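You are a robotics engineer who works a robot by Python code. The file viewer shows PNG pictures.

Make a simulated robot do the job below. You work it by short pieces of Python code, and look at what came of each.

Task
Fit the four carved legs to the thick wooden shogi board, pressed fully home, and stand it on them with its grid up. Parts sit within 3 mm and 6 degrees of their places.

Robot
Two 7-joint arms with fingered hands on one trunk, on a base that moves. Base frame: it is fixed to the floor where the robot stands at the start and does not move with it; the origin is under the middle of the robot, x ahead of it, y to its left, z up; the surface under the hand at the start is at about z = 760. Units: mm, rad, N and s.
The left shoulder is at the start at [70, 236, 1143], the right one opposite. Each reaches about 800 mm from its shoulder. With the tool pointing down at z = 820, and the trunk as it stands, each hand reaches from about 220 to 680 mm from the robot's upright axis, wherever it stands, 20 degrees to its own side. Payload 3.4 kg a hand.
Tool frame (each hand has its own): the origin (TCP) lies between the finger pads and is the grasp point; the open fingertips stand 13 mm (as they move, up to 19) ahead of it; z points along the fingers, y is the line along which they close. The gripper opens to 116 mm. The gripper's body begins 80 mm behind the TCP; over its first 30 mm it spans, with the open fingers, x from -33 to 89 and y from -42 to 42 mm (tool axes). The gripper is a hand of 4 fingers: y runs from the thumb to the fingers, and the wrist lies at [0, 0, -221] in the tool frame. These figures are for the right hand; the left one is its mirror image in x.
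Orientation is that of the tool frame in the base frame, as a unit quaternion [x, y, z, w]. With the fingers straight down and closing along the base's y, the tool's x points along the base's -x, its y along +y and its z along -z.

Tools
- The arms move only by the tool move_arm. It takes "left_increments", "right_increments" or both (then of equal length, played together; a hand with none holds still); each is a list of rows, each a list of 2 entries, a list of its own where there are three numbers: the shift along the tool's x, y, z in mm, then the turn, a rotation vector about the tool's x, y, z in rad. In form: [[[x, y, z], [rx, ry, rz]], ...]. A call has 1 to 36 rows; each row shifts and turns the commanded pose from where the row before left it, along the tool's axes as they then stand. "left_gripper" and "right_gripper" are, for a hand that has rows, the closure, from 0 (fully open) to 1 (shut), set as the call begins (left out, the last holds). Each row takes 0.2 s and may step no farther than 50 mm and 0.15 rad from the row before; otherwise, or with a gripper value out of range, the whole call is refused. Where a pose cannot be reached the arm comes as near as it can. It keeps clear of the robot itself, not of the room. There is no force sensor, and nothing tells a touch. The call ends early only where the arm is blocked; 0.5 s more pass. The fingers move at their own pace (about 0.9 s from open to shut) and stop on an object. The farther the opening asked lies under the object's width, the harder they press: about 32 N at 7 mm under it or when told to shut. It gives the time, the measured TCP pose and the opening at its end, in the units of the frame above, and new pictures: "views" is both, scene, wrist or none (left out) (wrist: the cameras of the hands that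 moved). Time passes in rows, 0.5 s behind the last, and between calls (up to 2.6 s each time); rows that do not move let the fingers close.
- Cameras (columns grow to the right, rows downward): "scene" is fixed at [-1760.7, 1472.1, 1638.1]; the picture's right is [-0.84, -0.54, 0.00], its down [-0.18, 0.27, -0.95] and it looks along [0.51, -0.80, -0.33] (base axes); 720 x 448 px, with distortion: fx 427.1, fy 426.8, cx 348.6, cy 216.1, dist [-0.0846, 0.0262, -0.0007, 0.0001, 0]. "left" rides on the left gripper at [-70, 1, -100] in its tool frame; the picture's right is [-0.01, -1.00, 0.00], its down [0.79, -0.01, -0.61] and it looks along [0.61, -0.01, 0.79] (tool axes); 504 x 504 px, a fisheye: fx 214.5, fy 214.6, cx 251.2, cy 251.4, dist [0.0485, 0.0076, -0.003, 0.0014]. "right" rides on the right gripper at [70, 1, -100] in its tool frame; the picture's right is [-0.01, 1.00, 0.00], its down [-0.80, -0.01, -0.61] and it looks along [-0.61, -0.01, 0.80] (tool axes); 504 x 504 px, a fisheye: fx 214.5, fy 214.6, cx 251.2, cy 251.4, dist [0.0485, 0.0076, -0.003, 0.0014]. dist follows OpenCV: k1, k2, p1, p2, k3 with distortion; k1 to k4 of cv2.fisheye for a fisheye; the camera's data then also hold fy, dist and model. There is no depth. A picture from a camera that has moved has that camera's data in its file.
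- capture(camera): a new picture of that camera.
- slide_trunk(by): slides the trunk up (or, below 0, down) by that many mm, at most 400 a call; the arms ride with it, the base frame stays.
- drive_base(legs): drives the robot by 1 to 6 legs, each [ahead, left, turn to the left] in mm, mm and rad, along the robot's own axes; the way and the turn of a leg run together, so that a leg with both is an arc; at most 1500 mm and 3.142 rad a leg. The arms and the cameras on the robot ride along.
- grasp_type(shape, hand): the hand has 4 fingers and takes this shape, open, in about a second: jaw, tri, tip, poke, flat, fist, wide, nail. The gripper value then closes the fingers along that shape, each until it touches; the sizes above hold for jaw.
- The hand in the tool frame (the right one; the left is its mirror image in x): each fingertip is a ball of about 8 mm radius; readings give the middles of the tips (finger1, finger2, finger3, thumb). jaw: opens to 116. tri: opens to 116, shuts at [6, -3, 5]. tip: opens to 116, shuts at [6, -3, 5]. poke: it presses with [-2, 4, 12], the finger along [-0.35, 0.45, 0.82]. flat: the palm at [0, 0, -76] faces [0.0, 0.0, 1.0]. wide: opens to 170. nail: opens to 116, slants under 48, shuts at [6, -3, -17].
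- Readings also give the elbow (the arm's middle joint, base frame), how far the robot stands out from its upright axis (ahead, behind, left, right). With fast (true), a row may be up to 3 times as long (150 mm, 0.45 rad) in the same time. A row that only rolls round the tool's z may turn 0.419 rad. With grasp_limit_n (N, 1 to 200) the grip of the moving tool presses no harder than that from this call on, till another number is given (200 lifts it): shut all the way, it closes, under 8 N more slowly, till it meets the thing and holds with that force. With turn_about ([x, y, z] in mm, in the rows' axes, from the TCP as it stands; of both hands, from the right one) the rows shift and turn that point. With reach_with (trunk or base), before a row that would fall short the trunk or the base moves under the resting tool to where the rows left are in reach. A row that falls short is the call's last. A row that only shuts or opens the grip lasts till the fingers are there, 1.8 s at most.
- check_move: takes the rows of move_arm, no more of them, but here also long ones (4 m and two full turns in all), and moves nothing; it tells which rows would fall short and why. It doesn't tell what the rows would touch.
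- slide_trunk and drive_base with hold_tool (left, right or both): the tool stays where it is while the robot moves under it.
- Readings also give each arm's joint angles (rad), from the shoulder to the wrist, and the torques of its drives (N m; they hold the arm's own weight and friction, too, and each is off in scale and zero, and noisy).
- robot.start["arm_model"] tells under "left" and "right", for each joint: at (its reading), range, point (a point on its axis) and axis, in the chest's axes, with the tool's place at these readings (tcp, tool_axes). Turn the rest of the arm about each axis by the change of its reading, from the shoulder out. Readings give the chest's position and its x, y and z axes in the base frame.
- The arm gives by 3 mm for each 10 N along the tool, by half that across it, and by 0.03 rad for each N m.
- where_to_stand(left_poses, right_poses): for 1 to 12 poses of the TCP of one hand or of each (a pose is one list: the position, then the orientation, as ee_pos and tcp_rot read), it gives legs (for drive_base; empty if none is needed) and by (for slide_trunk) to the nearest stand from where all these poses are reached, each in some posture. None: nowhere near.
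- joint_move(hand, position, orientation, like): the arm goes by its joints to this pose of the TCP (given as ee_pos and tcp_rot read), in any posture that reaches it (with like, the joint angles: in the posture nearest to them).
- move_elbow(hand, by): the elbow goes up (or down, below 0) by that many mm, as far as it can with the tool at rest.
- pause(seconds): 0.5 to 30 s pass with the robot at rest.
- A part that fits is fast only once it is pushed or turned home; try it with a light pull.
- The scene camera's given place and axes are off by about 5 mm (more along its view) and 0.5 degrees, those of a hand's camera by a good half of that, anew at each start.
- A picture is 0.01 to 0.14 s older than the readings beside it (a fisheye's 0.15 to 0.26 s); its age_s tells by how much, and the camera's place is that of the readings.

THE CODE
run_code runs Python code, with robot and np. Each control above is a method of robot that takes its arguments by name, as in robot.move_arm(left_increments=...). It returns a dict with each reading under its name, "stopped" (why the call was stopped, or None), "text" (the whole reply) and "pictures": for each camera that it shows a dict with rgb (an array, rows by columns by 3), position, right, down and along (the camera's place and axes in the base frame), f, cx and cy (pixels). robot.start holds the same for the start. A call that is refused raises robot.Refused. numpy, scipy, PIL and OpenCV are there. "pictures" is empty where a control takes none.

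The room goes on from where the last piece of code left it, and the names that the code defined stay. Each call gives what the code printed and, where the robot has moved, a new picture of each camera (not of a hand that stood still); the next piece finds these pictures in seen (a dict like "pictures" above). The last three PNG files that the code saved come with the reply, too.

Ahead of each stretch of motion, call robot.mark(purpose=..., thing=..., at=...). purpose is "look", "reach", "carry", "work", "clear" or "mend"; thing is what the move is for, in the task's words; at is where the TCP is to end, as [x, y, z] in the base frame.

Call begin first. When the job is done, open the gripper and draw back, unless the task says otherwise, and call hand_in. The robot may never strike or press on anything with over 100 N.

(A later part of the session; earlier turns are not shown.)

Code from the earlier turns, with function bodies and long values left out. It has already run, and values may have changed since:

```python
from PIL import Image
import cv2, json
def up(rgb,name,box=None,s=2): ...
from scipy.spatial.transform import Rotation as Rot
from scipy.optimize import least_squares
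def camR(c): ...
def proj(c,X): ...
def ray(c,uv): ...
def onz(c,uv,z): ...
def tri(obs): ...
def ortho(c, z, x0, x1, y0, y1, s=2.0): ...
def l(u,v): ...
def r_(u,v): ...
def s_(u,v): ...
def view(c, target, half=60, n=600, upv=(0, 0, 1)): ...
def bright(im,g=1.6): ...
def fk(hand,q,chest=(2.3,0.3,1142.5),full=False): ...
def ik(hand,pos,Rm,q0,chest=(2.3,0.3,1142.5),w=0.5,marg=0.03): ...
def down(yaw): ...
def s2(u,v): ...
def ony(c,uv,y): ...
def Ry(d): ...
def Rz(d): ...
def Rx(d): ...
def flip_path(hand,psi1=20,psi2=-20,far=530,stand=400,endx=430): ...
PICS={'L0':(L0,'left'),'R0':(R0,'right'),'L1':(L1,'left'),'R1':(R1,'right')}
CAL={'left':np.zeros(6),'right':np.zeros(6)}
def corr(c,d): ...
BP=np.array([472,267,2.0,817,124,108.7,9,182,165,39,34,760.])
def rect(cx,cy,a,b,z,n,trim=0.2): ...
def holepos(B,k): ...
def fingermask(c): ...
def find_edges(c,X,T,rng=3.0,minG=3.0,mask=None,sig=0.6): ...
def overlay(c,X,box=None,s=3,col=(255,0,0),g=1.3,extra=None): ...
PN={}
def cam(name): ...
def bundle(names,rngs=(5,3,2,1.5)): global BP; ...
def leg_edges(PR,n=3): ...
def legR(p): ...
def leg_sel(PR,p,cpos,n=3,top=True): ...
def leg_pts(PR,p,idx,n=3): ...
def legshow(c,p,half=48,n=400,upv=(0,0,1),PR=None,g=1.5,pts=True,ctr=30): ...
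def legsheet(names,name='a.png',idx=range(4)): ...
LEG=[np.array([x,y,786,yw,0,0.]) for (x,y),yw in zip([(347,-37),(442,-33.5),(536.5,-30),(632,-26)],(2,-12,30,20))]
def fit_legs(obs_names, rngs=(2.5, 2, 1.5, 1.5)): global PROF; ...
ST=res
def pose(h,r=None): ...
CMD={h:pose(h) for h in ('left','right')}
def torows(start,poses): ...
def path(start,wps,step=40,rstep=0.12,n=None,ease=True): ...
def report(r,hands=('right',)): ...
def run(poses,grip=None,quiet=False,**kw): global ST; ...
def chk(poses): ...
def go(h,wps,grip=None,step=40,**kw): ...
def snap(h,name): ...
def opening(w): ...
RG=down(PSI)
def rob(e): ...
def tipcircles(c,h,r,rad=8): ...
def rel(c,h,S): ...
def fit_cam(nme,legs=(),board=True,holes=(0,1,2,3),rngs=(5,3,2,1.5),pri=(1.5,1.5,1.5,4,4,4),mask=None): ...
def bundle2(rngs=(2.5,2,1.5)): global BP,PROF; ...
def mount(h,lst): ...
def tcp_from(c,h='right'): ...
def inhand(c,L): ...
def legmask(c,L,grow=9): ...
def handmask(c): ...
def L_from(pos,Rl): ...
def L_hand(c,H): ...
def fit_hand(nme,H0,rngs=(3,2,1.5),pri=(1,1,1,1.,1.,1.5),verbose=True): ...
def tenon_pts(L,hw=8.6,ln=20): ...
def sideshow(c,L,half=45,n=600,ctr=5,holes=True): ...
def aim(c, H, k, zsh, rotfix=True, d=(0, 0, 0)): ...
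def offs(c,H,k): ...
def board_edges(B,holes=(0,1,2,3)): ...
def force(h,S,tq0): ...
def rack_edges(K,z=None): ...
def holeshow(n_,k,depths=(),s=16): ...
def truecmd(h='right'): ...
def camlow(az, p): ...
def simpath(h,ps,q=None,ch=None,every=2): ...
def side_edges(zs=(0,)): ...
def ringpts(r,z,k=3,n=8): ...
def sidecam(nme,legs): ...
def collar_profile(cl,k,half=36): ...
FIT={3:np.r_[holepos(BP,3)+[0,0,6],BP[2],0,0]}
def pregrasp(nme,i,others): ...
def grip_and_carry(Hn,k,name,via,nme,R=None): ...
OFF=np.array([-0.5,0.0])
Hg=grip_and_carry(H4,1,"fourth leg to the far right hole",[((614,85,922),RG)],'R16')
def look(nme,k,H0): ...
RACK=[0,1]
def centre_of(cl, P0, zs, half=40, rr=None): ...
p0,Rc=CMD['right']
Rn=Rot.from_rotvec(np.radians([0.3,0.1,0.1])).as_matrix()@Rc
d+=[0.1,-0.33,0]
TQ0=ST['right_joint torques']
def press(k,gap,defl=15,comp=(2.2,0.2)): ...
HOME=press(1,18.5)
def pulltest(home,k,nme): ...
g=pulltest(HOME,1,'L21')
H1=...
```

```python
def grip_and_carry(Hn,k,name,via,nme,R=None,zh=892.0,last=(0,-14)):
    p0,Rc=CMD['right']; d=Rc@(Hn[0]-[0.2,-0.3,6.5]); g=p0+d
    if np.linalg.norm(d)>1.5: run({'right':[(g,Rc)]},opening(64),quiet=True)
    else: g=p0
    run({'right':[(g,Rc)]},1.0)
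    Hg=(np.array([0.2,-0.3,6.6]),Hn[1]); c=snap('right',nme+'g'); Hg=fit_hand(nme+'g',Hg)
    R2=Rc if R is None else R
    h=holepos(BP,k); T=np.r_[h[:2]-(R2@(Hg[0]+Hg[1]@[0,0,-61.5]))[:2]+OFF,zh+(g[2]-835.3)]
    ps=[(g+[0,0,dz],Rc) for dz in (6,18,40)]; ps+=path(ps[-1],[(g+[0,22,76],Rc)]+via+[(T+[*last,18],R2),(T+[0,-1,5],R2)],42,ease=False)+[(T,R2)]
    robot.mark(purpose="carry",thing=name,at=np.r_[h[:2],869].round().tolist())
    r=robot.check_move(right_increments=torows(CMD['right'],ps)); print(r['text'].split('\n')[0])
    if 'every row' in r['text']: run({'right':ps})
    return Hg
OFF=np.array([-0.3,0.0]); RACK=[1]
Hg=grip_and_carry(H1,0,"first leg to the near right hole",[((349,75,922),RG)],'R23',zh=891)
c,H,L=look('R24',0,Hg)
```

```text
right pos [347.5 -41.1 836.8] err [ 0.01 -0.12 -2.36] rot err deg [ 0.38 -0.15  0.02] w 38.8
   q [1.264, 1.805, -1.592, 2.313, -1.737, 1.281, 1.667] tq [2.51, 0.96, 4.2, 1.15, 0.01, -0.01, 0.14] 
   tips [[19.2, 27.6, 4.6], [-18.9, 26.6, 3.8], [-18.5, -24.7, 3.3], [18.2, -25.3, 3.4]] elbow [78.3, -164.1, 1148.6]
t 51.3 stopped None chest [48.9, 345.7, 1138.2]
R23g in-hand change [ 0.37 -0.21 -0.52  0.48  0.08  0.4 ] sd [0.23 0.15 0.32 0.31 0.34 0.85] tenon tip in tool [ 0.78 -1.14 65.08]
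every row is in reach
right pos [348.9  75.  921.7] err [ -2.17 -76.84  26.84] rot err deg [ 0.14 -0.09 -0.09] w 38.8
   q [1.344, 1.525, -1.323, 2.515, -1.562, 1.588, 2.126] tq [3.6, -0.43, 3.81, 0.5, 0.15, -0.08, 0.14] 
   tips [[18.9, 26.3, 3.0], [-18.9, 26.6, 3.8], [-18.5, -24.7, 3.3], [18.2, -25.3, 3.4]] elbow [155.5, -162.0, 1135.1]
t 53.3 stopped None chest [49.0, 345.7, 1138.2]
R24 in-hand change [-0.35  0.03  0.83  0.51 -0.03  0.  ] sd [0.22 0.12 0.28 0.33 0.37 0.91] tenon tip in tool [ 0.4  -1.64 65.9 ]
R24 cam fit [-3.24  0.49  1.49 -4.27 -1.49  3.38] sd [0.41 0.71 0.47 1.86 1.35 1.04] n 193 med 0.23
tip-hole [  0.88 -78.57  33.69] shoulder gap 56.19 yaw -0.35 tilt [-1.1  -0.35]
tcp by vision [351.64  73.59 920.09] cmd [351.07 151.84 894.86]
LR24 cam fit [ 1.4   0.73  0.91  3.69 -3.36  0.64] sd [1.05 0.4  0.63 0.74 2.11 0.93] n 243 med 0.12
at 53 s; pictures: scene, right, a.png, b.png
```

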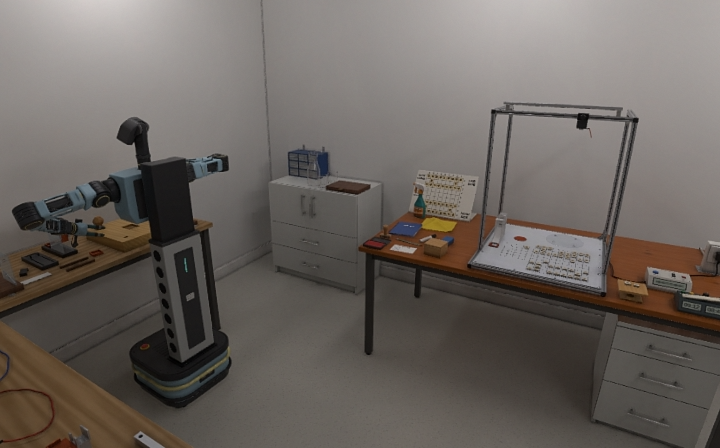

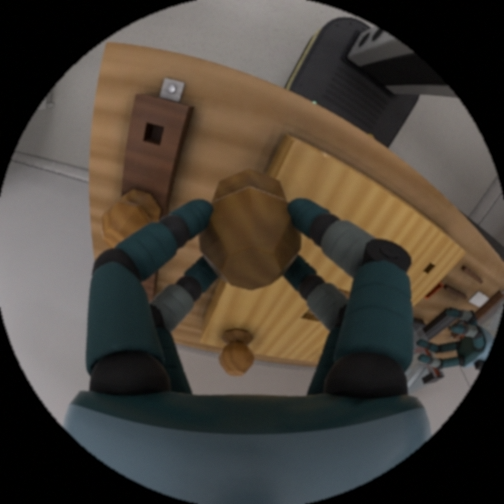

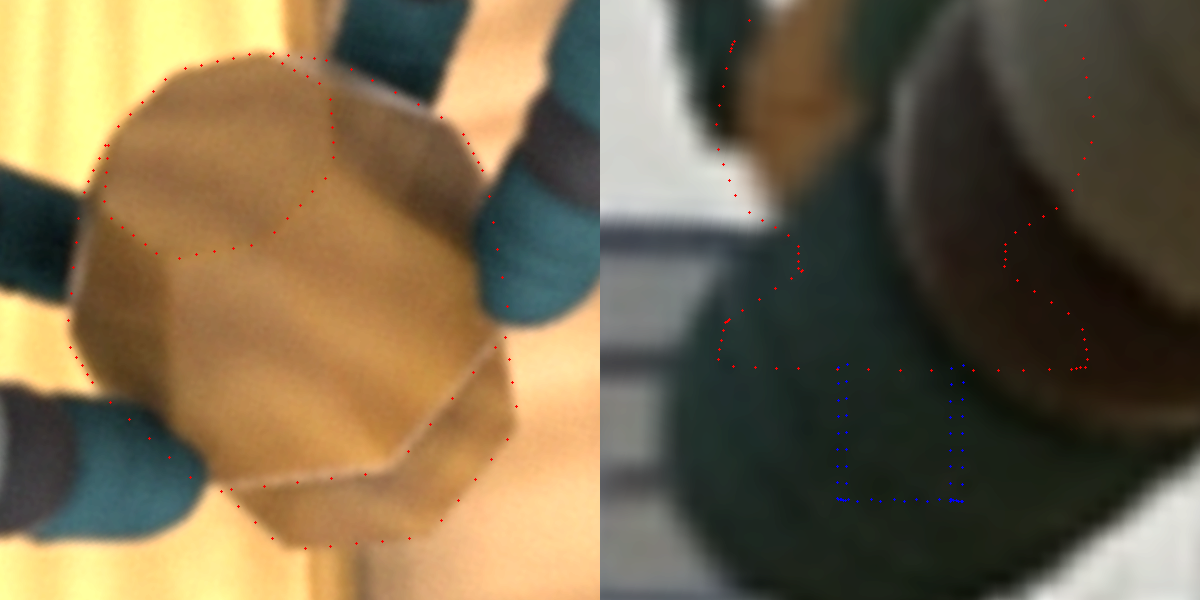

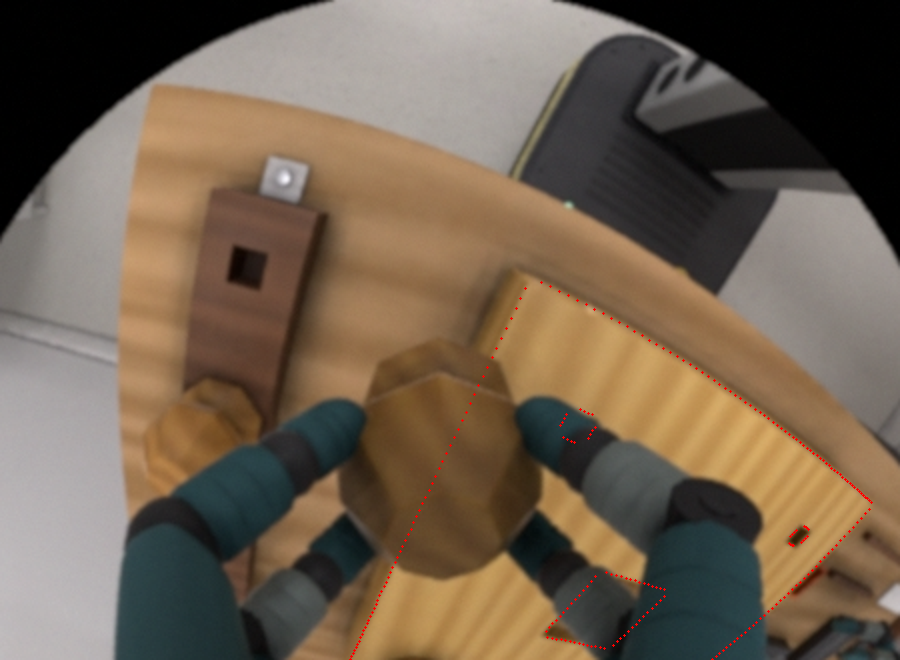

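```python
print([l_ for l_ in ST['text'].split('\n') if 'short' in l_ or 'trunk' in l_])
T=CMD['right'][0].copy()
robot.mark(purpose="carry",thing="first leg to the near right hole",at=[351,151,869])
ST=robot.slide_trunk(by=90,hold_tool='both'); print(ST['stopped'],ST['right_ee_pos'],ST['left_ee_pos'],ST['right_joint angles'],ST['left_joint angles'],ST['chest position'])
CMD['right']=(truecmd(),RG); CMD['left']=(truecmd('left'),CMD['left'][1]); print(CMD['right'][0],CMD['left'][0],T)
T[2]=893.5
ps=path(CMD['right'],[(T+[0,-16,17],RG),(T+[0,-1,5],RG)],36,ease=False)+[(T,RG)]
r=chk({'right':ps})
```

```text
['right hand out of reach, approached as far as the arm can: row 7 (row 7: joint 4 at its end (1 is at the shoulder); short by 10.0 mm and 0.0 rad)', 'trunk travel left (down, up): [-645.0, 295.0]']
None [348.8, 74.9, 920.9] [422.2, 489.7, 873.1] [1.265, 1.478, -1.611, 2.457, -1.859, 1.375, 2.145] [0.393, 1.318, -1.19, 1.986, -0.353, 0.394, -0.471] [49.6, 346.5, 1226.2]
[348.74  75.3  920.62] [423.23 489.81 874.58] [351.07 151.84 894.86]
every row is in reach
right fingertips at the last pose, as now bent (base frame): [[323.0, 168.0, 890.0], [358.0, 184.0, 890.0], [379.0, 137.0, 890.0], [344.0, 122.0, 891.0]]
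at 55 s; pictures: scene
```

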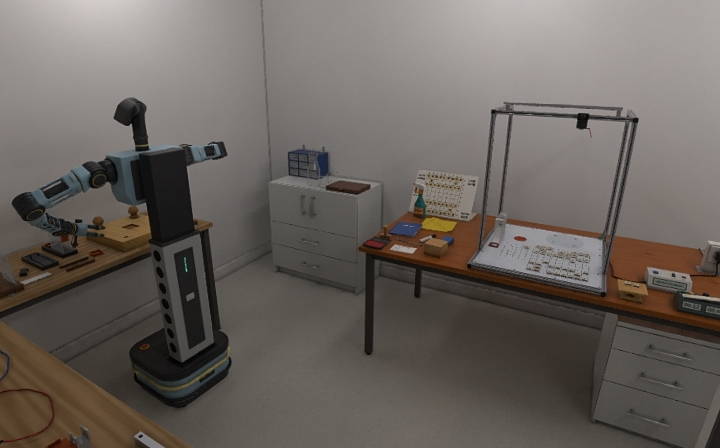

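```python
_run=run
def run(poses,grip=None,quiet=False,**kw):
    r=_run(poses,grip,quiet,**kw); sh=[l_ for l_ in r['text'].split('\n') if 'out of reach' in l_ or 'short by' in l_]
    if sh or r['stopped']:
        print('!!',sh)
        for h in poses: CMD[h]=(truecmd(h),pose(h)[1])
        r['short']=True
    return r
run({'right':ps})
c,H,L=look('R25',0,Hg)
```

```text
right pos [353.2 153.6 894.7] err [2.13 1.76 1.2 ] rot err deg [ 0.09  0.14 -0.09] w 38.4
   q [1.196, 1.141, -1.63, 2.405, -1.977, 1.421, 2.435] tq [5.15, 0.2, 3.66, 2.18, -0.04, -0.13, 0.14] 
   tips [[18.9, 26.3, 3.0], [-18.9, 26.6, 3.8], [-18.5, -24.7, 3.3], [18.2, -25.3, 3.4]] elbow [244.0, -124.2, 1172.0]
t 56.6 stopped None chest [49.7, 346.7, 1226.2]
R25 in-hand change [-0.42 -0.08  1.23  0.21 -0.17 -0.06] sd [0.3  0.13 0.32 0.38 0.51 1.1 ] tenon tip in tool [ 0.18 -1.44 66.31]
R25 cam fit [ 0.11  0.72 -0.97 -6.63  0.26  4.34] sd [0.36 0.48 0.24 1.47 1.37 0.93] n 185 med 0.12
tip-hole [2.4  2.04 9.58] shoulder gap 32.08 yaw -0.29 tilt [-0.8  -0.11]
tcp by vision [353.34 153.95 896.38] cmd [351.07 151.84 893.5 ]
LR25 cam fit [ 1.14  1.42  1.37  2.31 -3.32 -1.62] sd [1.06 0.42 0.68 0.77 2.15 0.96] n 240 med 0.12
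at 57 s; pictures: scene, right, a.png, b.png
```

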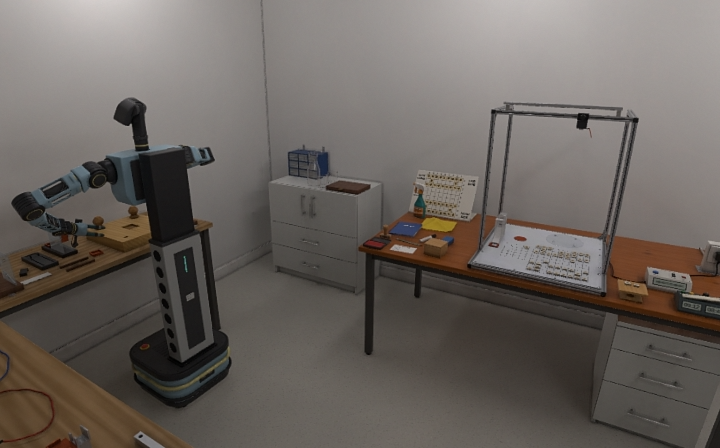

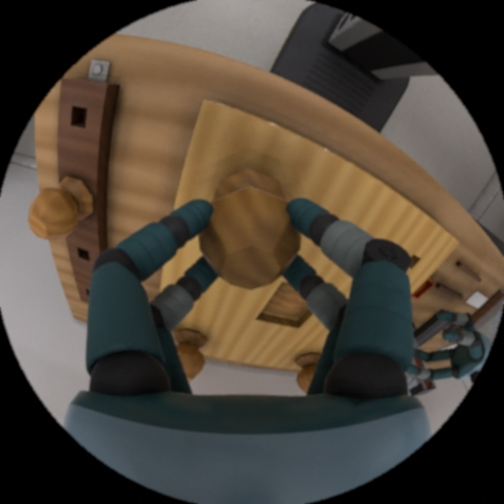

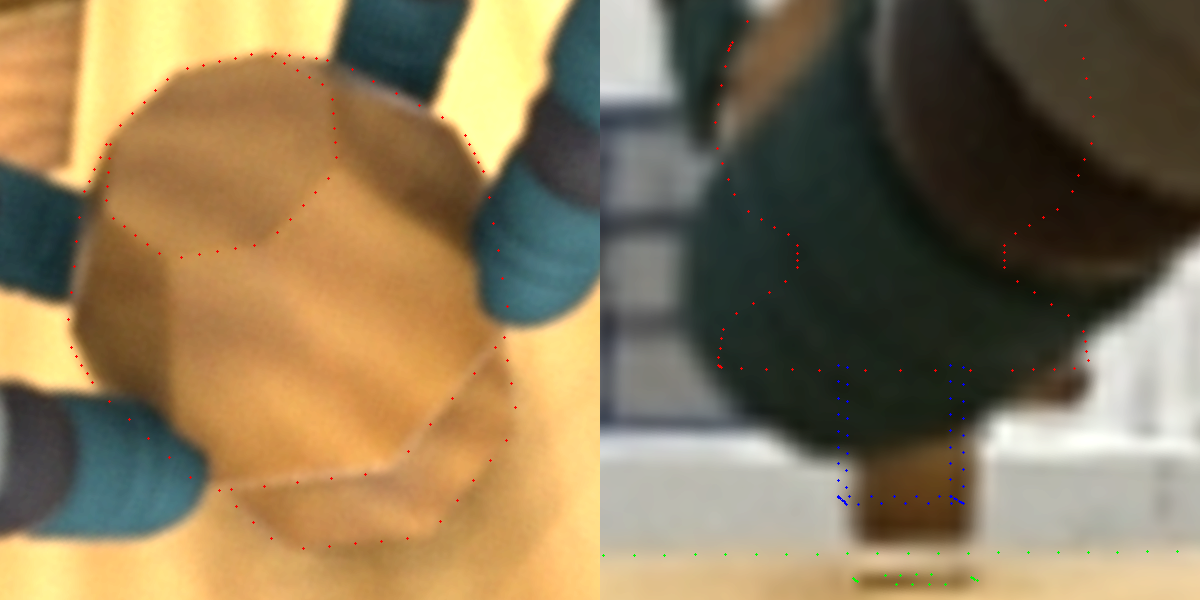

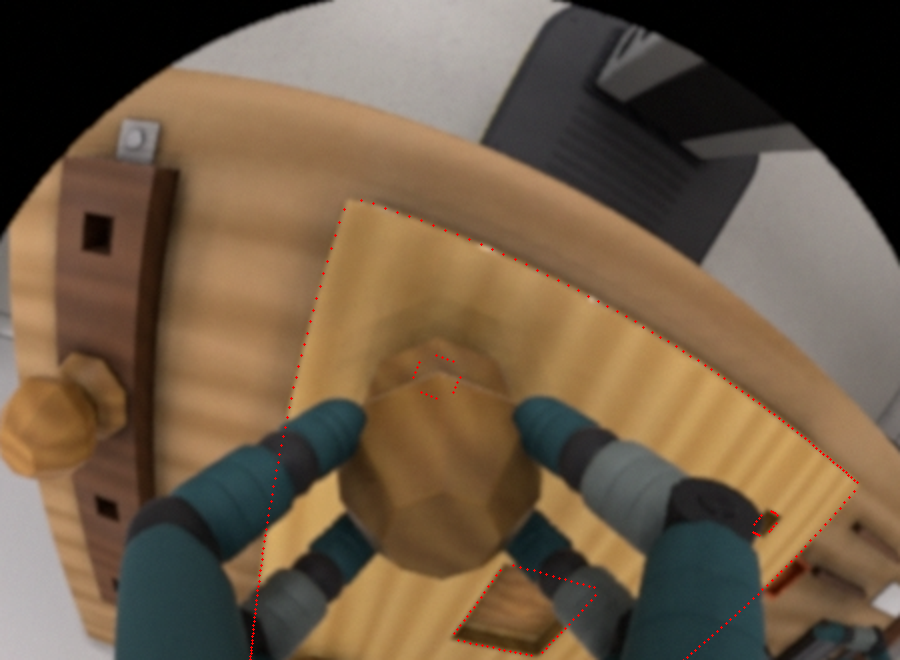

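```python
c,H,L=look('R26',0,Hg)
def corner_edges():
    E=[]
    for sx in (-1,1): E+=[[sx*BP[7],BP[8],-z,0,0,1] for z in np.linspace(6,52,14)]
    E=np.array(E); R=Rz(BP[2]); return E[:,:3]@R.T+[BP[0],BP[1],BP[3]],E[:,3:]@R.T
def side_refit(nme,holes=(2,)):
    c0,h=PICS[nme]; pn=PN[nme].copy(); m=fingermask(c0)
    for l_ in list(FIT.values())+[LEG[j] for j in RACK]+[L]: m|=legmask(cam(nme),l_,9)
    for rg in (2.5,1.5,1.5):
        c=corr(c0,CAL[h]+pn); A=[]
        for (X,T),mg,w in ((board_edges(BP,holes),5,0.5),(corner_edges(),2,1.5),((side_edges()[0]-[0,0,58.2],side_edges()[1]),2,0.3)):
            q,n,ok,G=find_edges(c,X,T,rg,mg,m); A.append((X[ok],q[ok],n[ok],np.full(ok.sum(),w)))
        X,q,n,w=[np.concatenate(a) for a in zip(*A)]
        s=least_squares(lambda x:np.r_[w*rob(((proj(corr(c0,CAL[h]+x),X)-q)*n).sum(1)/0.3),x/np.array([2,2,2,5,5,5])],pn); pn=s.x
    PN[nme]=pn; print(nme,pn,np.sqrt(np.diag(np.linalg.inv(s.jac.T@s.jac))),[len(a[0]) for a in A]); return cam(nme)
cl=side_refit('LR26')
for k in FIT: o,v1=centre_of(cl,holepos(BP,k)+[0,0,6],[6,10,14,20,24],rr=[25,21,16,20,25]); print('fitted leg',k,o[:,1],o[:,2])
o,v2=centre_of(cl,holepos(BP,0)+[0,0,32],[-24,-21,-18,-15],rr=[9.5]*4); print('tenon',o[:,1],o[:,2],v2['right'])
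vc=view(cl,holepos(BP,0)+[0,0,8],70,1400); im=bright(vc['rgb'],1.5)[400:1000]; im2=im.copy()
for u,v in proj(vc,board_edges(BP)[0]):
    if abs(u)<3e3 and abs(v)<3e3: cv2.circle(im2,(int(u),int(v)-400),2,(0,255,0),-1)
Image.fromarray(np.vstack([im,im2])).save('c.png')
```

```text
R26 in-hand change [-0.47 -0.06  1.3   0.35 -0.13  0.03] sd [0.29 0.13 0.31 0.36 0.47 1.06] tenon tip in tool [ 0.18 -1.56 66.37]
R26 cam fit [ 0.17  0.76 -1.   -6.78  0.38  4.34] sd [0.36 0.48 0.24 1.48 1.37 0.93] n 184 med 0.12
tip-hole [2.42 1.96 9.56] shoulder gap 32.05 yaw -0.38 tilt [-0.95 -0.12]
tcp by vision [353.32 154.   896.43] cmd [351.07 151.84 893.5 ]
LR26 cam fit [ 1.07  1.46  1.24  2.36 -3.57 -1.78] sd [1.07 0.43 0.69 0.78 2.16 0.98] n 236 med 0.12
LR26 [ 1.87  1.59  1.16  2.11 -2.11 -1.25] [0.68 0.18 0.1  0.66 1.73 0.75] [267, 28, 70]
fitted leg 3 [-0.8  -0.75 -0.1   0.05  0.55] [44.5 33.6 31.7 39.4 49.4]
fitted leg 1 [ 0.35 -0.65  0.05  1.25  0.1 ] [45.8 34.  32.6 39.  50.9]
tenon [-0.45 -0.3  -0.15  0.05] [18.4 18.5 18.6 18.6] [-1.    0.07  0.  ]
at 57 s; pictures: a.png, b.png, c.png
```

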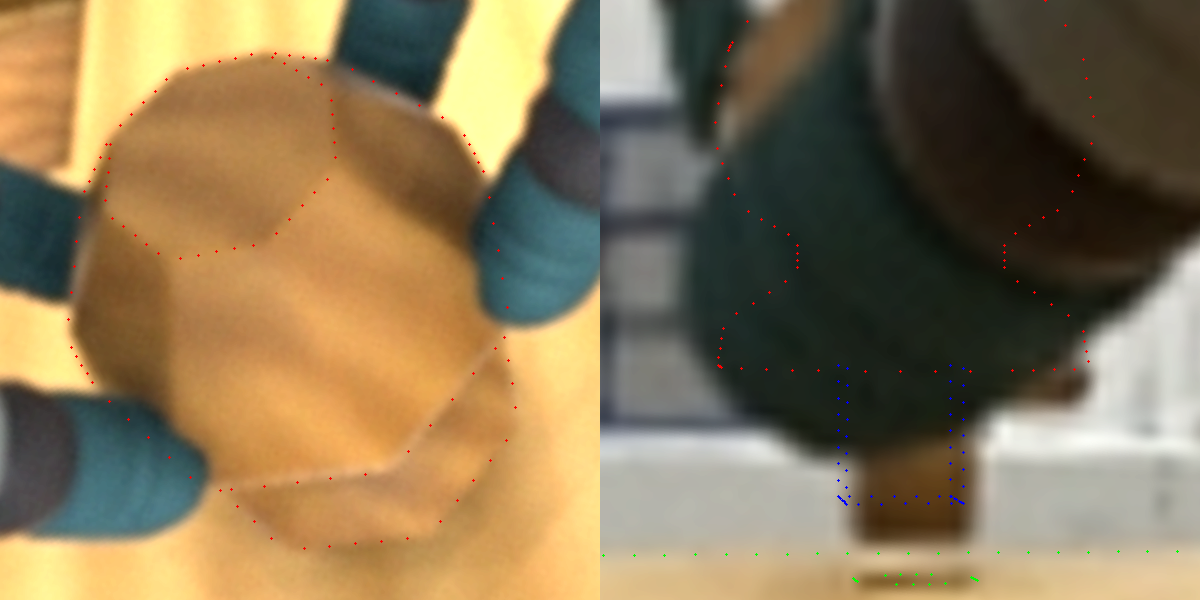

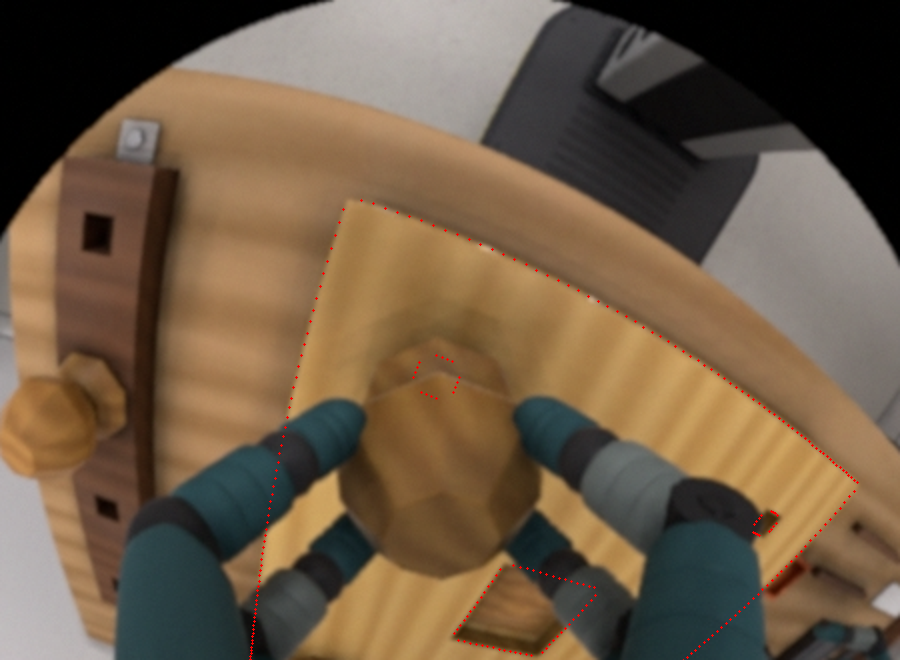

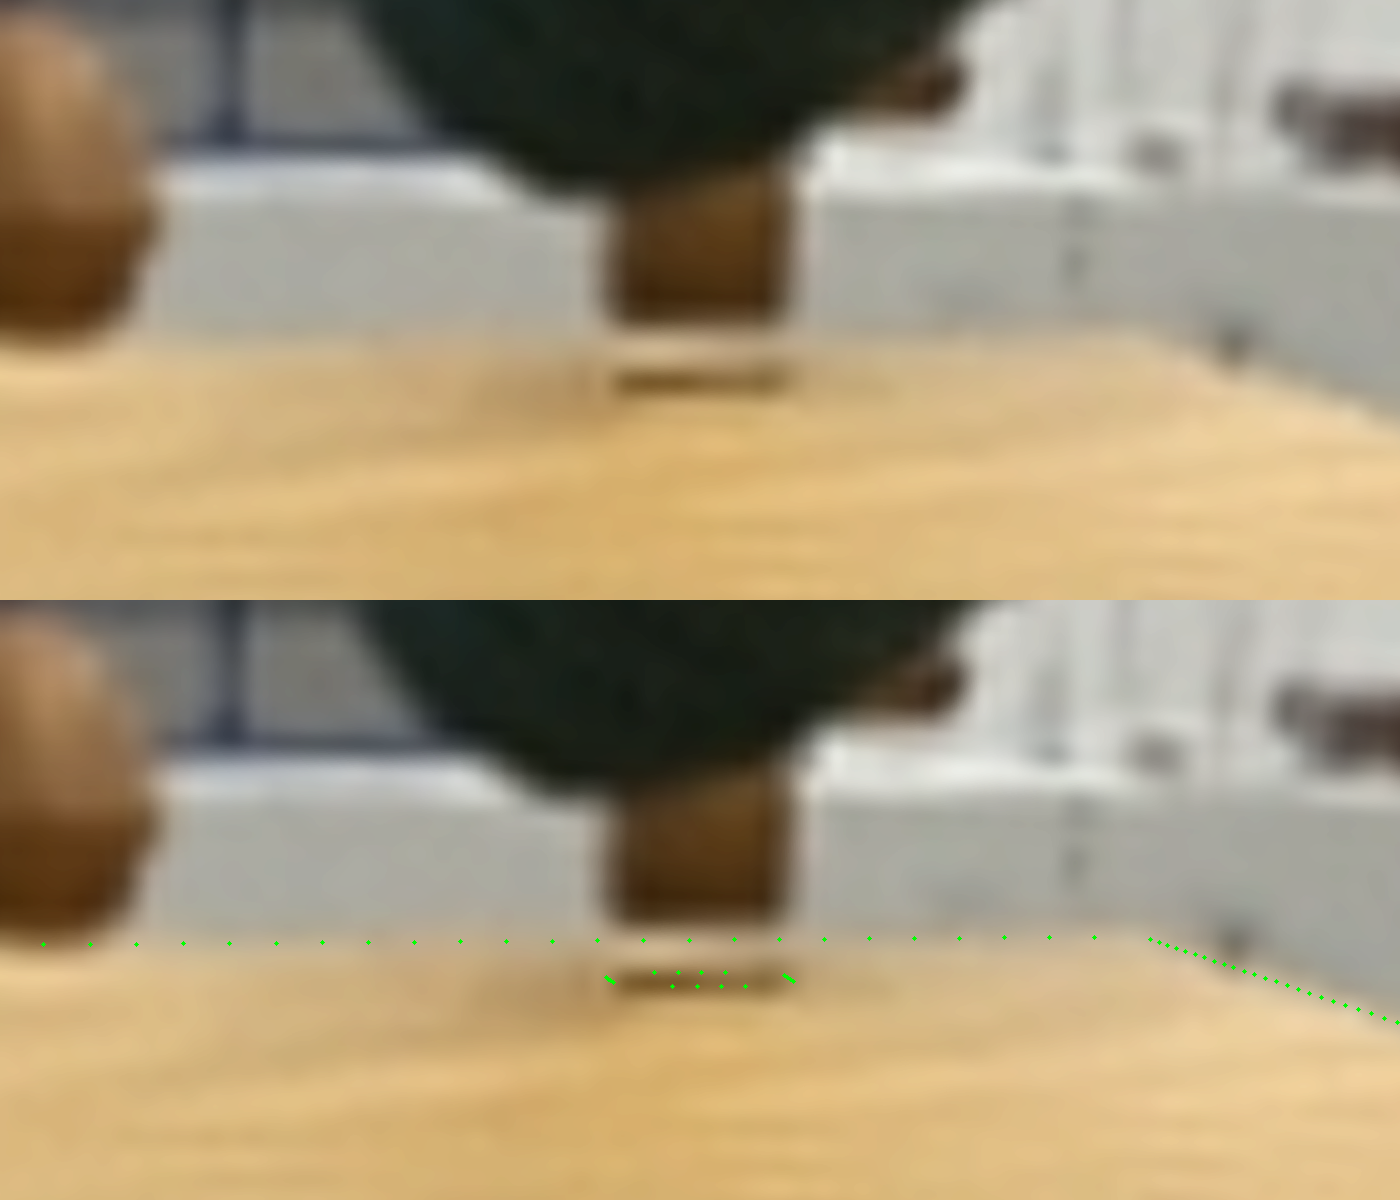

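```python
_be=board_edges
def board_edges_near(B,holes=(0,1,2,3)):
    X,T=_be(B,holes); loc=(X-[B[0],B[1],B[3]])@Rz(B[2]); X=X.copy(); X[loc[:,0]<-B[7]+0.1,2]-=58.2; return X,T
def board_edges_no(B,holes=(0,1,2,3)):
    X,T=_be(B,holes); loc=(X-[B[0],B[1],B[3]])@Rz(B[2]); k=loc[:,0]>-B[7]+0.1; return X[k],T[k]
c=cam('R26'); m=handmask(c)|legmask(c,L_hand(c,H))
for l_ in FIT.values(): m|=legmask(c,l_)
print(c['position'])
for be,lg in ((board_edges_near,[]),(board_edges_no,[LEG[1]]),(board_edges_near,[LEG[1]])):
    board_edges=be; c=fit_cam('R26',lg,holes=(2,),mask=m); offs(c,H,0); offs(c,Hg,0); print(c['position'])
board_edges=_be
vc=view(c,[296,130,818],45,900,(1,0,0)); im=bright(vc['rgb'],1.4)
for X_,col in ((_be(BP)[0],(255,0,0)),(board_edges_near(BP)[0],(0,255,0))):
    for u,v in proj(vc,X_):
        if abs(u)<3e3 and abs(v)<3e3: cv2.circle(im,(int(u),int(v)),2,col,-1)
Image.fromarray(im).save('c.png')
```

```text
[292.05 126.49 989.48]
R26 cam fit [ 0.73 -0.04 -1.82 -6.32  1.2   4.08] sd [0.37 0.53 0.24 1.52 1.43 0.96] n 186 med 0.13
tip-hole [1.28 1.92 9.75] shoulder gap 32.25 yaw -0.42 tilt [-0.97 -0.15]
tip-hole [ 0.55  2.05 11.05] shoulder gap 33.54 yaw -0.39 tilt [-0.71  0.11]
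[290.79 126.53 989.64]
R26 cam fit [ 0.57  0.31 -1.46 -6.4   1.58  3.24] sd [0.25 0.31 0.18 1.03 0.85 0.71] n 188 med 0.14
tip-hole [1.79 1.94 9.68] shoulder gap 32.17 yaw -0.47 tilt [-0.96 -0.14]
tip-hole [ 1.06  2.08 10.97] shoulder gap 33.47 yaw -0.44 tilt [-0.7   0.12]
[291.3  126.59 989.57]
R26 cam fit [ 0.69 -0.   -1.81 -6.36  1.    4.32] sd [0.23 0.29 0.12 1.   0.77 0.62] n 258 med 0.13
tip-hole [1.31 1.92 9.77] shoulder gap 32.26 yaw -0.4 tilt [-0.97 -0.15]
tip-hole [ 0.58  2.06 11.06] shoulder gap 33.56 yaw -0.37 tilt [-0.71  0.11]
[290.83 126.51 989.66]
at 57 s; pictures: c.png
```

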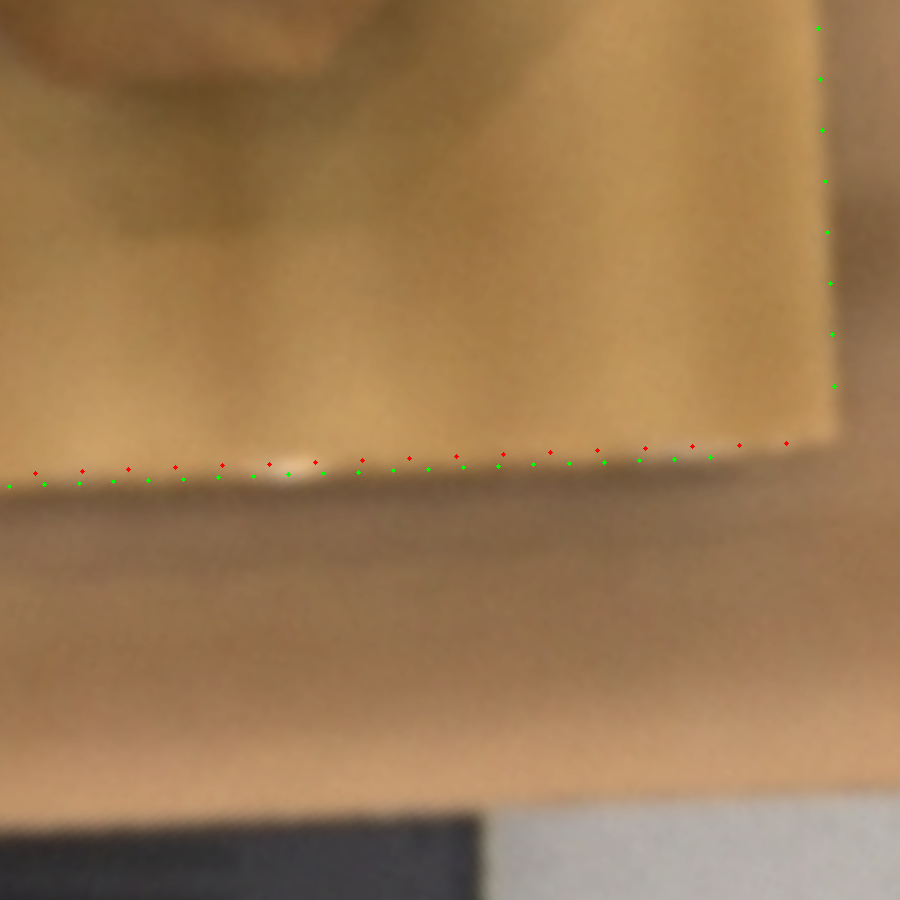

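```python
robot.mark(purpose="work",thing="press the first leg into the near right hole",at=[351,152,869])
p0,Rc=CMD['right']; d=np.array([-0.5,-1.5-0.4,0]); Rn=Rot.from_rotvec(np.radians([0.35,0,0.25])).as_matrix()@Rc
run({'right':[(p0+d+[0,0,-dz],Rn) for dz in (1.5,4.5,7,10,13)]}); TQ0=ST['right_joint torques']
def look(nme,k,H0,near=False):
    global board_edges
    c=snap('right',nme); H=fit_hand(nme,H0); m=handmask(c)|legmask(c,L_hand(c,H))
    for l_ in FIT.values(): m|=legmask(c,l_)
    if near: board_edges=board_edges_near
    c=fit_cam(nme,[],holes=tuple(j for j in range(4) if j not in FIT),mask=m); board_edges=_be
    L=offs(c,H,k); print('tcp by vision',tcp_from(c)[0],'cmd',CMD['right'][0]); globals()['L']=L
    cl=sidecam('L'+nme,list(FIT.values())+[L]+[LEG[j] for j in RACK]); cl=side_refit('L'+nme,holes=tuple(j for j in (2,) if j!=k))
    Image.fromarray(np.hstack([legshow(c,L,42,600,(1,0,0),g=2.2),sideshow(cl,L,45,600,10)])).save('a.png')
    return c,H,L
c,H,L=look('R27',0,Hg,True)
```

```text
right pos [350.8 149.9 882.6] err [ 0.23 -0.04  2.1 ] rot err deg [-0.13  0.05 -0.34] w 38.4
   q [1.164, 1.147, -1.651, 2.388, -2.019, 1.388, 2.424] tq [5.41, 0.05, 3.48, 2.14, -0.07, 0.14, 0.18] 
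   tips [[18.9, 26.3, 3.0], [-18.9, 26.6, 3.8], [-18.5, -24.7, 3.3], [18.2, -25.3, 3.4]] elbow [241.4, -128.9, 1169.5]
t 58.5 stopped None chest [48.1, 346.3, 1225.9]
R27 in-hand change [-0.49 -0.13  1.35  0.36 -0.18 -0.06] sd [0.23 0.13 0.28 0.4  0.35 0.98] tenon tip in tool [ 0.1  -1.64 66.43]
R27 cam fit [ 1.66 -1.45  0.05 -0.05 -0.44  2.07] sd [0.33 0.48 0.22 1.48 1.37 0.93] n 193 med 0.13
tip-hole [-0.47 -0.29 -5.64] shoulder gap 16.86 yaw -0.41 tilt [-0.66 -0.45]
tcp by vision [349.99 151.45 881.29] cmd [350.57 149.94 880.5 ]
LR27 cam fit [ 1.28  1.36  1.57  2.87 -2.23 -0.97] sd [1.07 0.43 0.67 0.81 2.15 0.96] n 227 med 0.12
LR27 [ 1.85  1.72  1.12  2.18 -1.22 -0.91] [0.68 0.18 0.1  0.68 1.74 0.75] [259, 28, 70]
at 59 s; pictures: scene, right, a.png
```

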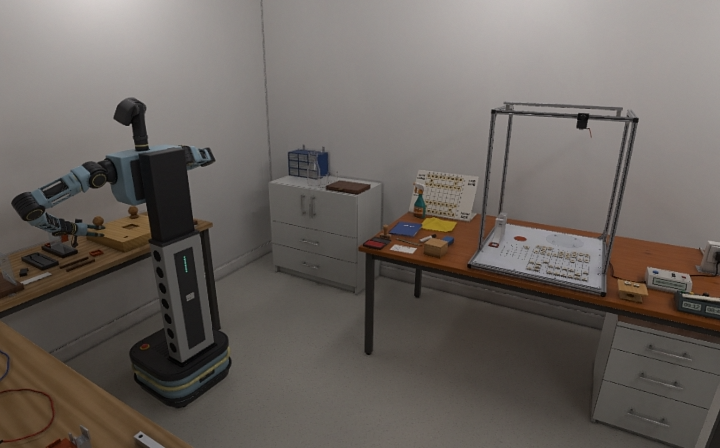

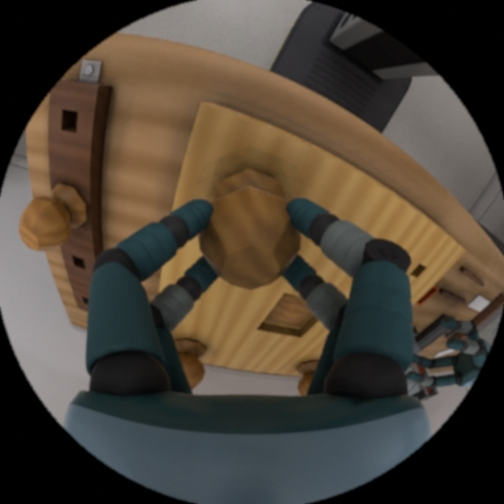

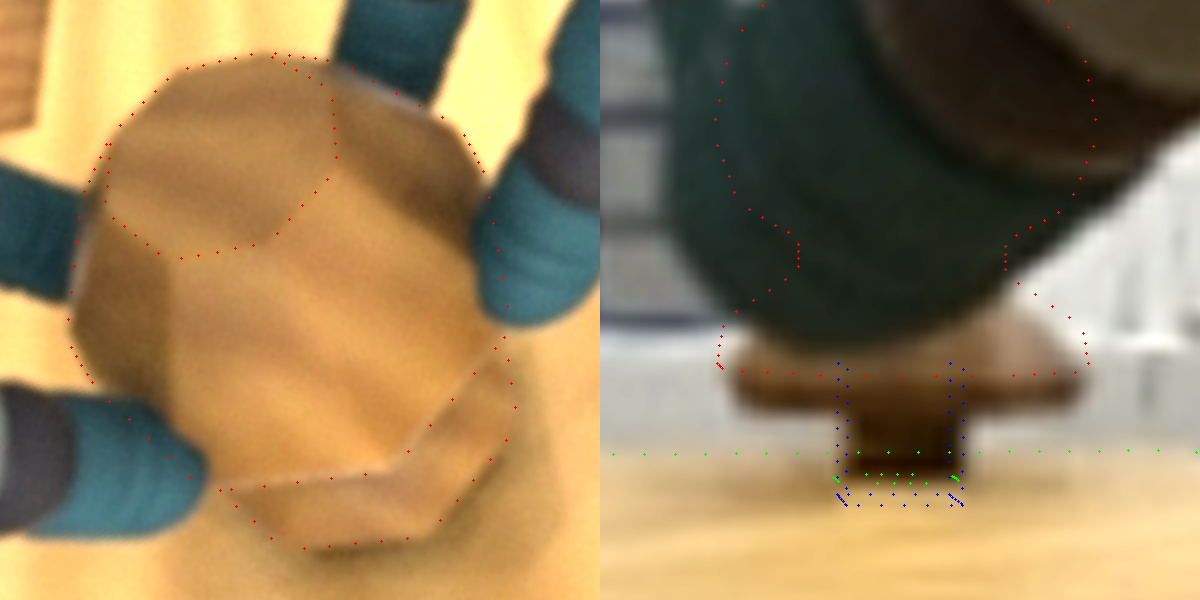

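```python
HOME=press(0,16.9,defl=13,comp=(1.3,0.0))
c,H,L=look('R28',0,Hg,True); cl=cam('LR28'); print('foot of collar',[round(collar_profile(cl,k)[0],2) for k in (0,1,3)])
if not ST.get('short') and abs(collar_profile(cl,0)[0]-0.4)<0.9: g=pulltest(HOME,0,'L29')
```

```text
right pos [350.7 150.5 870. ] err [-1.17  0.56 13.4 ] rot err deg [-0.05 -0.29 -0.23] w 38.8
   q [1.136, 1.134, -1.662, 2.358, -2.053, 1.361, 2.414] tq [-0.74, 0.09, -4.3, -0.98, -0.3, -0.59, 0.22] 
   tips [[18.9, 26.3, 3.0], [-18.9, 25.3, 3.9], [-18.5, -24.7, 3.3], [20.2, -24.5, 3.0]] elbow [242.8, -125.9, 1166.3]
t 60.1 stopped None chest [44.7, 348.5, 1227.5]
force by hand [ -2.44   0.41 -30.54   0.24  -1.03   0.13]
R28 in-hand change [-0.52 -0.39  0.81 -0.16 -0.16  0.2 ] sd [0.25 0.14 0.29 0.44 0.38 1.03] tenon tip in tool [ 0.1  -1.37 65.89]
R28 cam fit [ 1.62 -0.63 -0.82 -1.04  2.16 -1.66] sd [0.3  0.65 0.22 2.33 1.28 0.87] n 169 med 0.13
tip-hole [ -0.17  -0.04 -15.98] shoulder gap 6.51 yaw -0.62 tilt [-0.26 -0.35]
tcp by vision [350.24 151.51 870.4 ] cmd [351.87 149.94 856.6 ]
LR28 cam fit [ 1.59  1.3   0.5   2.   -5.12 -0.88] sd [1.07 0.44 0.68 0.8  2.14 0.98] n 221 med 0.12
LR28 [ 2.24  1.59  0.13  1.47 -3.75 -0.64] [0.68 0.18 0.09 0.65 1.76 0.74] [253, 28, 70]
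foot of collar [np.float64(0.32), np.float64(0.65), np.float64(0.52)]
right pos [351.  150.1 870.7] err [ 0.83  0.16 -5.9 ] rot err deg [ 0.12 -0.01  0.02] w 38.3
   q [1.136, 1.145, -1.655, 2.377, -2.049, 1.37, 2.417] tq [7.08, 1.47, 6.49, 3.54, -0.13, 0.56, 0.19] 
   tips [[18.9, 26.3, 3.0], [-18.8, 26.2, 4.0], [-18.5, -24.7, 3.3], [20.2, -24.5, 3.0]] elbow [238.9, -128.1, 1164.6]
t 61.1 stopped None chest [50.6, 346.5, 1224.9]
force by hand [-2.88 -5.58 12.32  1.05 -0.54 -0.14]
L29 cam fit [ 0.75  1.18  1.18  4.17 -2.09 -0.67] sd [1.05 0.42 0.66 0.78 2.13 0.95] n 225 med 0.12
foot of collar under pull 0.87925435774519
at 61 s; pictures: scene, right, a.png, c.png
```

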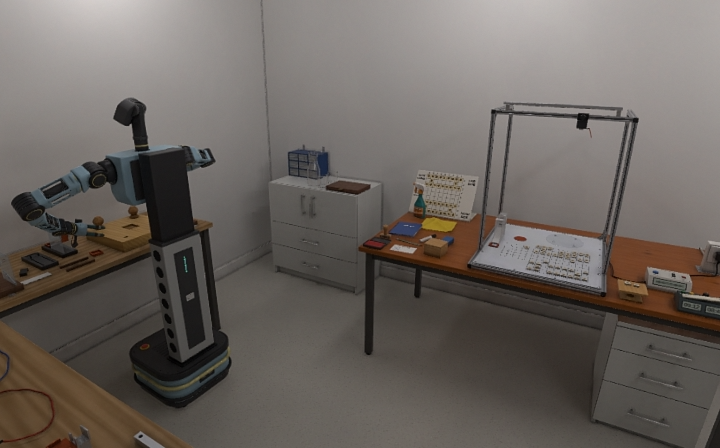

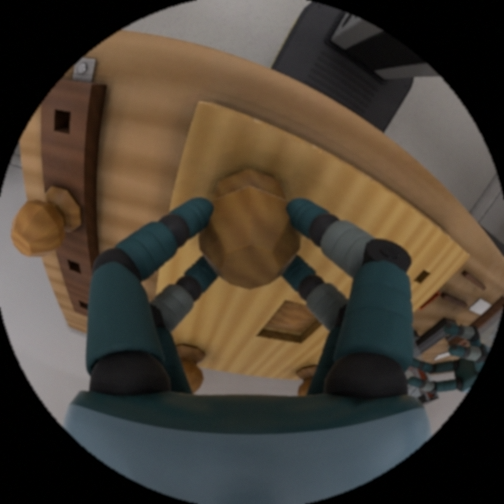

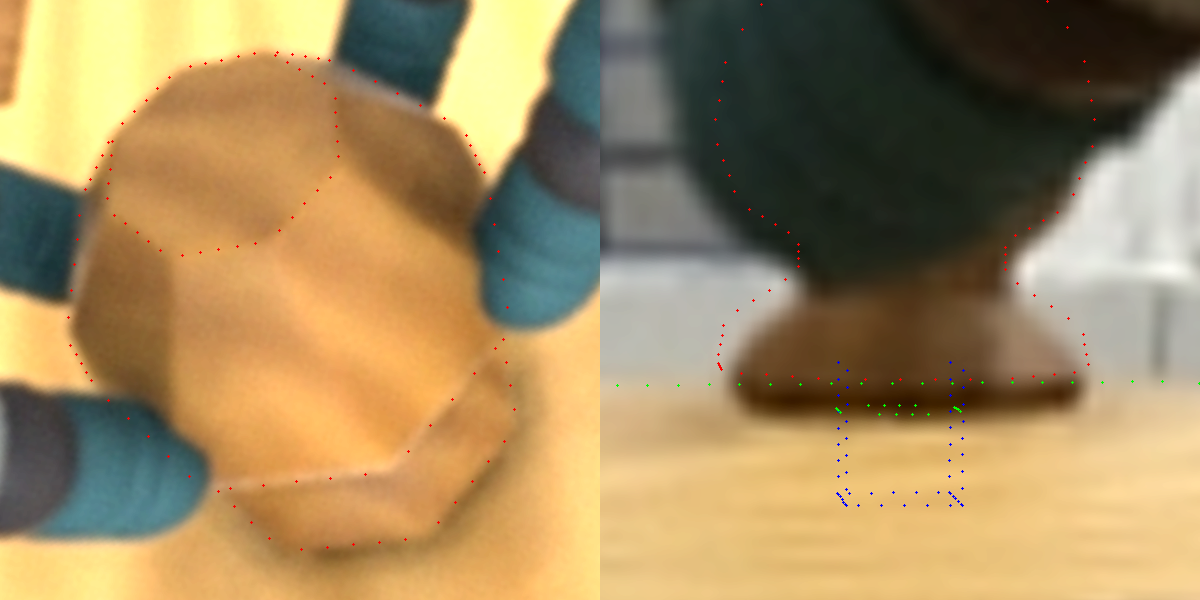

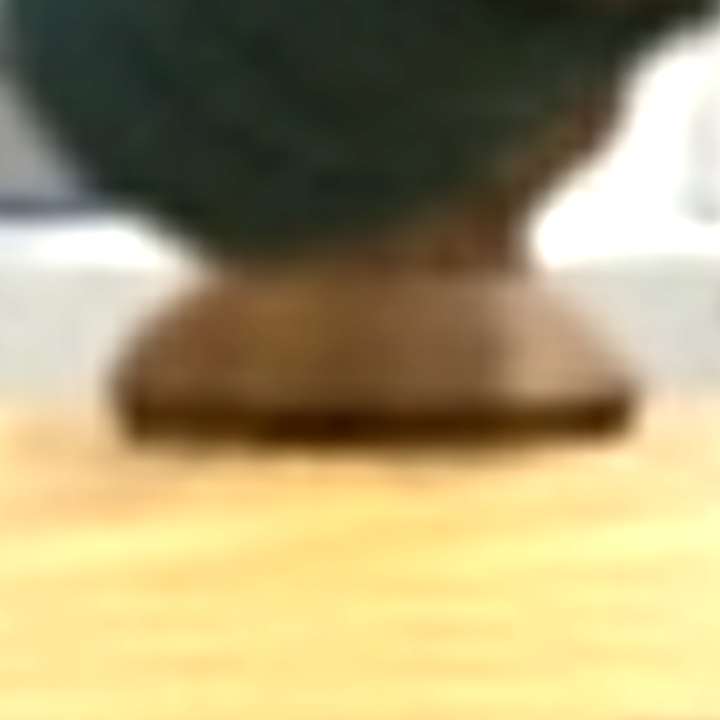

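```python
FIT[0]=np.r_[holepos(BP,0)+[0,0,6],BP[2],0,0]
h=holepos(BP,2); RGx=RG
for psi in (24.8,69.8):
    R_=down(psi); wp=[((360,140,930),RG),((442,-36,900),R_),((442,-36,836),R_),((445,0,920),R_),((450,150,935),R_),((400,300,930),R_),((h[0],h[1],893),R_),((h[0],h[1],855),R_)]
    ps=path(CMD['right'],wp,45); print(psi,len(ps)); simpath('right',ps,every=5)
    print(robot.check_move(right_increments=torows(CMD['right'],wp and [(np.array(p,float),R) for p,R in wp]))['text'])
```

```text
24.8 26
0 [353. 148. 899.] [ 1.14  1.17 -1.56  2.41 -1.97  1.44  2.4 ] 0.0 elbow [ 239. -131. 1170.] wrist [ 353.  148. 1120.] cam [289. 118. 999.]
5 [425.   4. 916.] [ 1.1   1.45 -1.37  2.1  -1.76  1.37  1.81] 0.0 elbow [ 175. -158. 1202.] wrist [ 425.    4. 1138.] cam [ 361.  -25. 1016.]
10 [443. -26. 872.] [ 0.92  1.39 -1.28  1.93 -1.8   1.28  1.69] 0.0 elbow [ 183. -154. 1186.] wrist [ 443.  -26. 1093.] cam [379. -55. 972.]
15 [450. 119. 934.] [ 1.32  1.09 -1.52  2.09 -1.76  1.48  2.14] 0.0 elbow [ 264. -120. 1189.] wrist [ 450.  119. 1156.] cam [ 386.   90. 1034.]
20 [407. 286. 931.] [ 1.5   0.56 -1.74  2.06 -1.72  1.42  2.66] 0.0 elbow [ 363.  -11. 1203.] wrist [ 407.  286. 1152.] cam [ 344.  257. 1031.]
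25 [342. 371. 855.] [ 1.15  0.25 -1.71  1.93 -2.04  1.5   2.86] 0.0 elbow [ 364.   69. 1110.] wrist [ 342.  371. 1077.] cam [279. 342. 955.]
every row is in reach
right fingertips at the last pose, as now bent (base frame): [[315.0, 387.0, 852.0], [350.0, 403.0, 852.0], [371.0, 357.0, 852.0], [335.0, 340.0, 853.0]]
69.8 27
0 [353. 147. 900.] [ 1.14  1.17 -1.56  2.41 -1.97  1.44  2.4 ] 0.0 elbow [ 238. -131. 1171.] wrist [ 353.  147. 1121.] cam [290. 118. 999.]
5 [408.  44. 923.] [ 1.16  1.41 -1.42  2.22 -1.78  1.41  1.57] 0.0 elbow [ 185. -156. 1200.] wrist [ 408.   44. 1145.] cam [ 360.   -7. 1023.]
10 [442. -36. 863.] [ 0.93  1.4  -1.32  1.9  -1.8   1.25  0.88] 0.0 elbow [ 181. -155. 1187.] wrist [ 442.  -36. 1084.] cam [ 418. -102.  963.]
15 [448.  52. 930.] [ 1.17  1.28 -1.38  2.08 -1.76  1.46  1.15] 0.0 elbow [ 217. -144. 1189.] wrist [ 448.   52. 1151.] cam [ 423.  -14. 1030.]
20 [428. 242. 933.] [ 1.51  0.7  -1.74  2.07 -1.71  1.41  1.73] 0.0 elbow [ 343.  -46. 1208.] wrist [ 428.  242. 1155.] cam [ 403.  177. 1033.]
25 [342. 371. 876.] [ 1.41  0.21 -1.86  1.97 -1.84  1.34  2.17] 0.0 elbow [ 386.   80. 1175.] wrist [ 342.  371. 1098.] cam [318. 305. 976.]
26 [342. 371. 855.] [ 1.34  0.21 -1.87  1.93 -1.91  1.34  2.15] 0.0 elbow [ 381.   79. 1155.] wrist [ 342.  371. 1077.] cam [318. 305. 955.]
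every row is in reach
right fingertips at the last pose, as now bent (base frame): [[312.0, 363.0, 852.0], [325.0, 398.0, 852.0], [373.0, 381.0, 852.0], [360.0, 344.0, 853.0]]
at 61 s; pictures: scene
```

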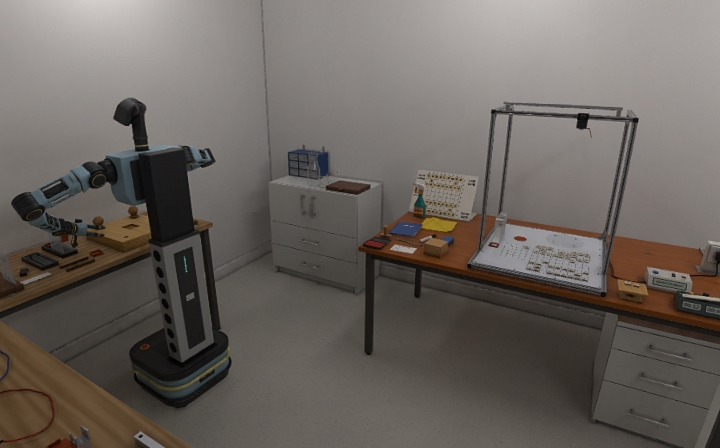

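```python
R70=down(69.8)
p0,Rc=CMD['right']; g=np.r_[LEG[1][:2]+[0.0,-0.4],837.0]
ps=[(p0,Rc),(p0+[0,0,8],Rc)]; ps+=path(ps[-1],[(p0+[2,-3,40],Rc),((385,95,926),down(38)),(g+[-8,22,82],down(64)),(g+[0,0,50],R70),(g+[0,0,12],R70)],44,0.14,ease=False)+[(g,R70)]
robot.mark(purpose="reach",thing="second carved leg",at=g.round().tolist())
run({'right':ps},opening(86))
LEG[1][3]=2.3; H2=pregrasp('R30',1,[])
```

```text
right pos [442.7 -34.6 838.7] err [0.2  2.06 1.7 ] rot err deg [ 0.12  0.23 -0.42] w 84.8
   q [1.148, 1.361, -1.634, 1.85, -1.799, 1.143, 0.899] tq [6.07, 0.95, 5.22, 1.58, -0.01, -0.01, 0.19] 
   tips [[19.5, 51.1, 3.9], [-19.1, 51.2, 5.1], [-18.4, -51.0, 5.2], [18.8, -50.8, 4.1]] elbow [190.8, -152.1, 1191.1]
t 65.4 stopped None chest [48.3, 345.5, 1228.0]
R30 cam fit [-0.06 -1.31  0.3  -1.4  -0.37 -1.71] sd [0.28 0.17 0.25 0.91 1.87 1.24] n 136 med 0.12
bulb in tool [ 0.51 -1.77  7.21] tcp [441.05 -35.16 837.03]
at 65 s; pictures: scene, right, a.png
```

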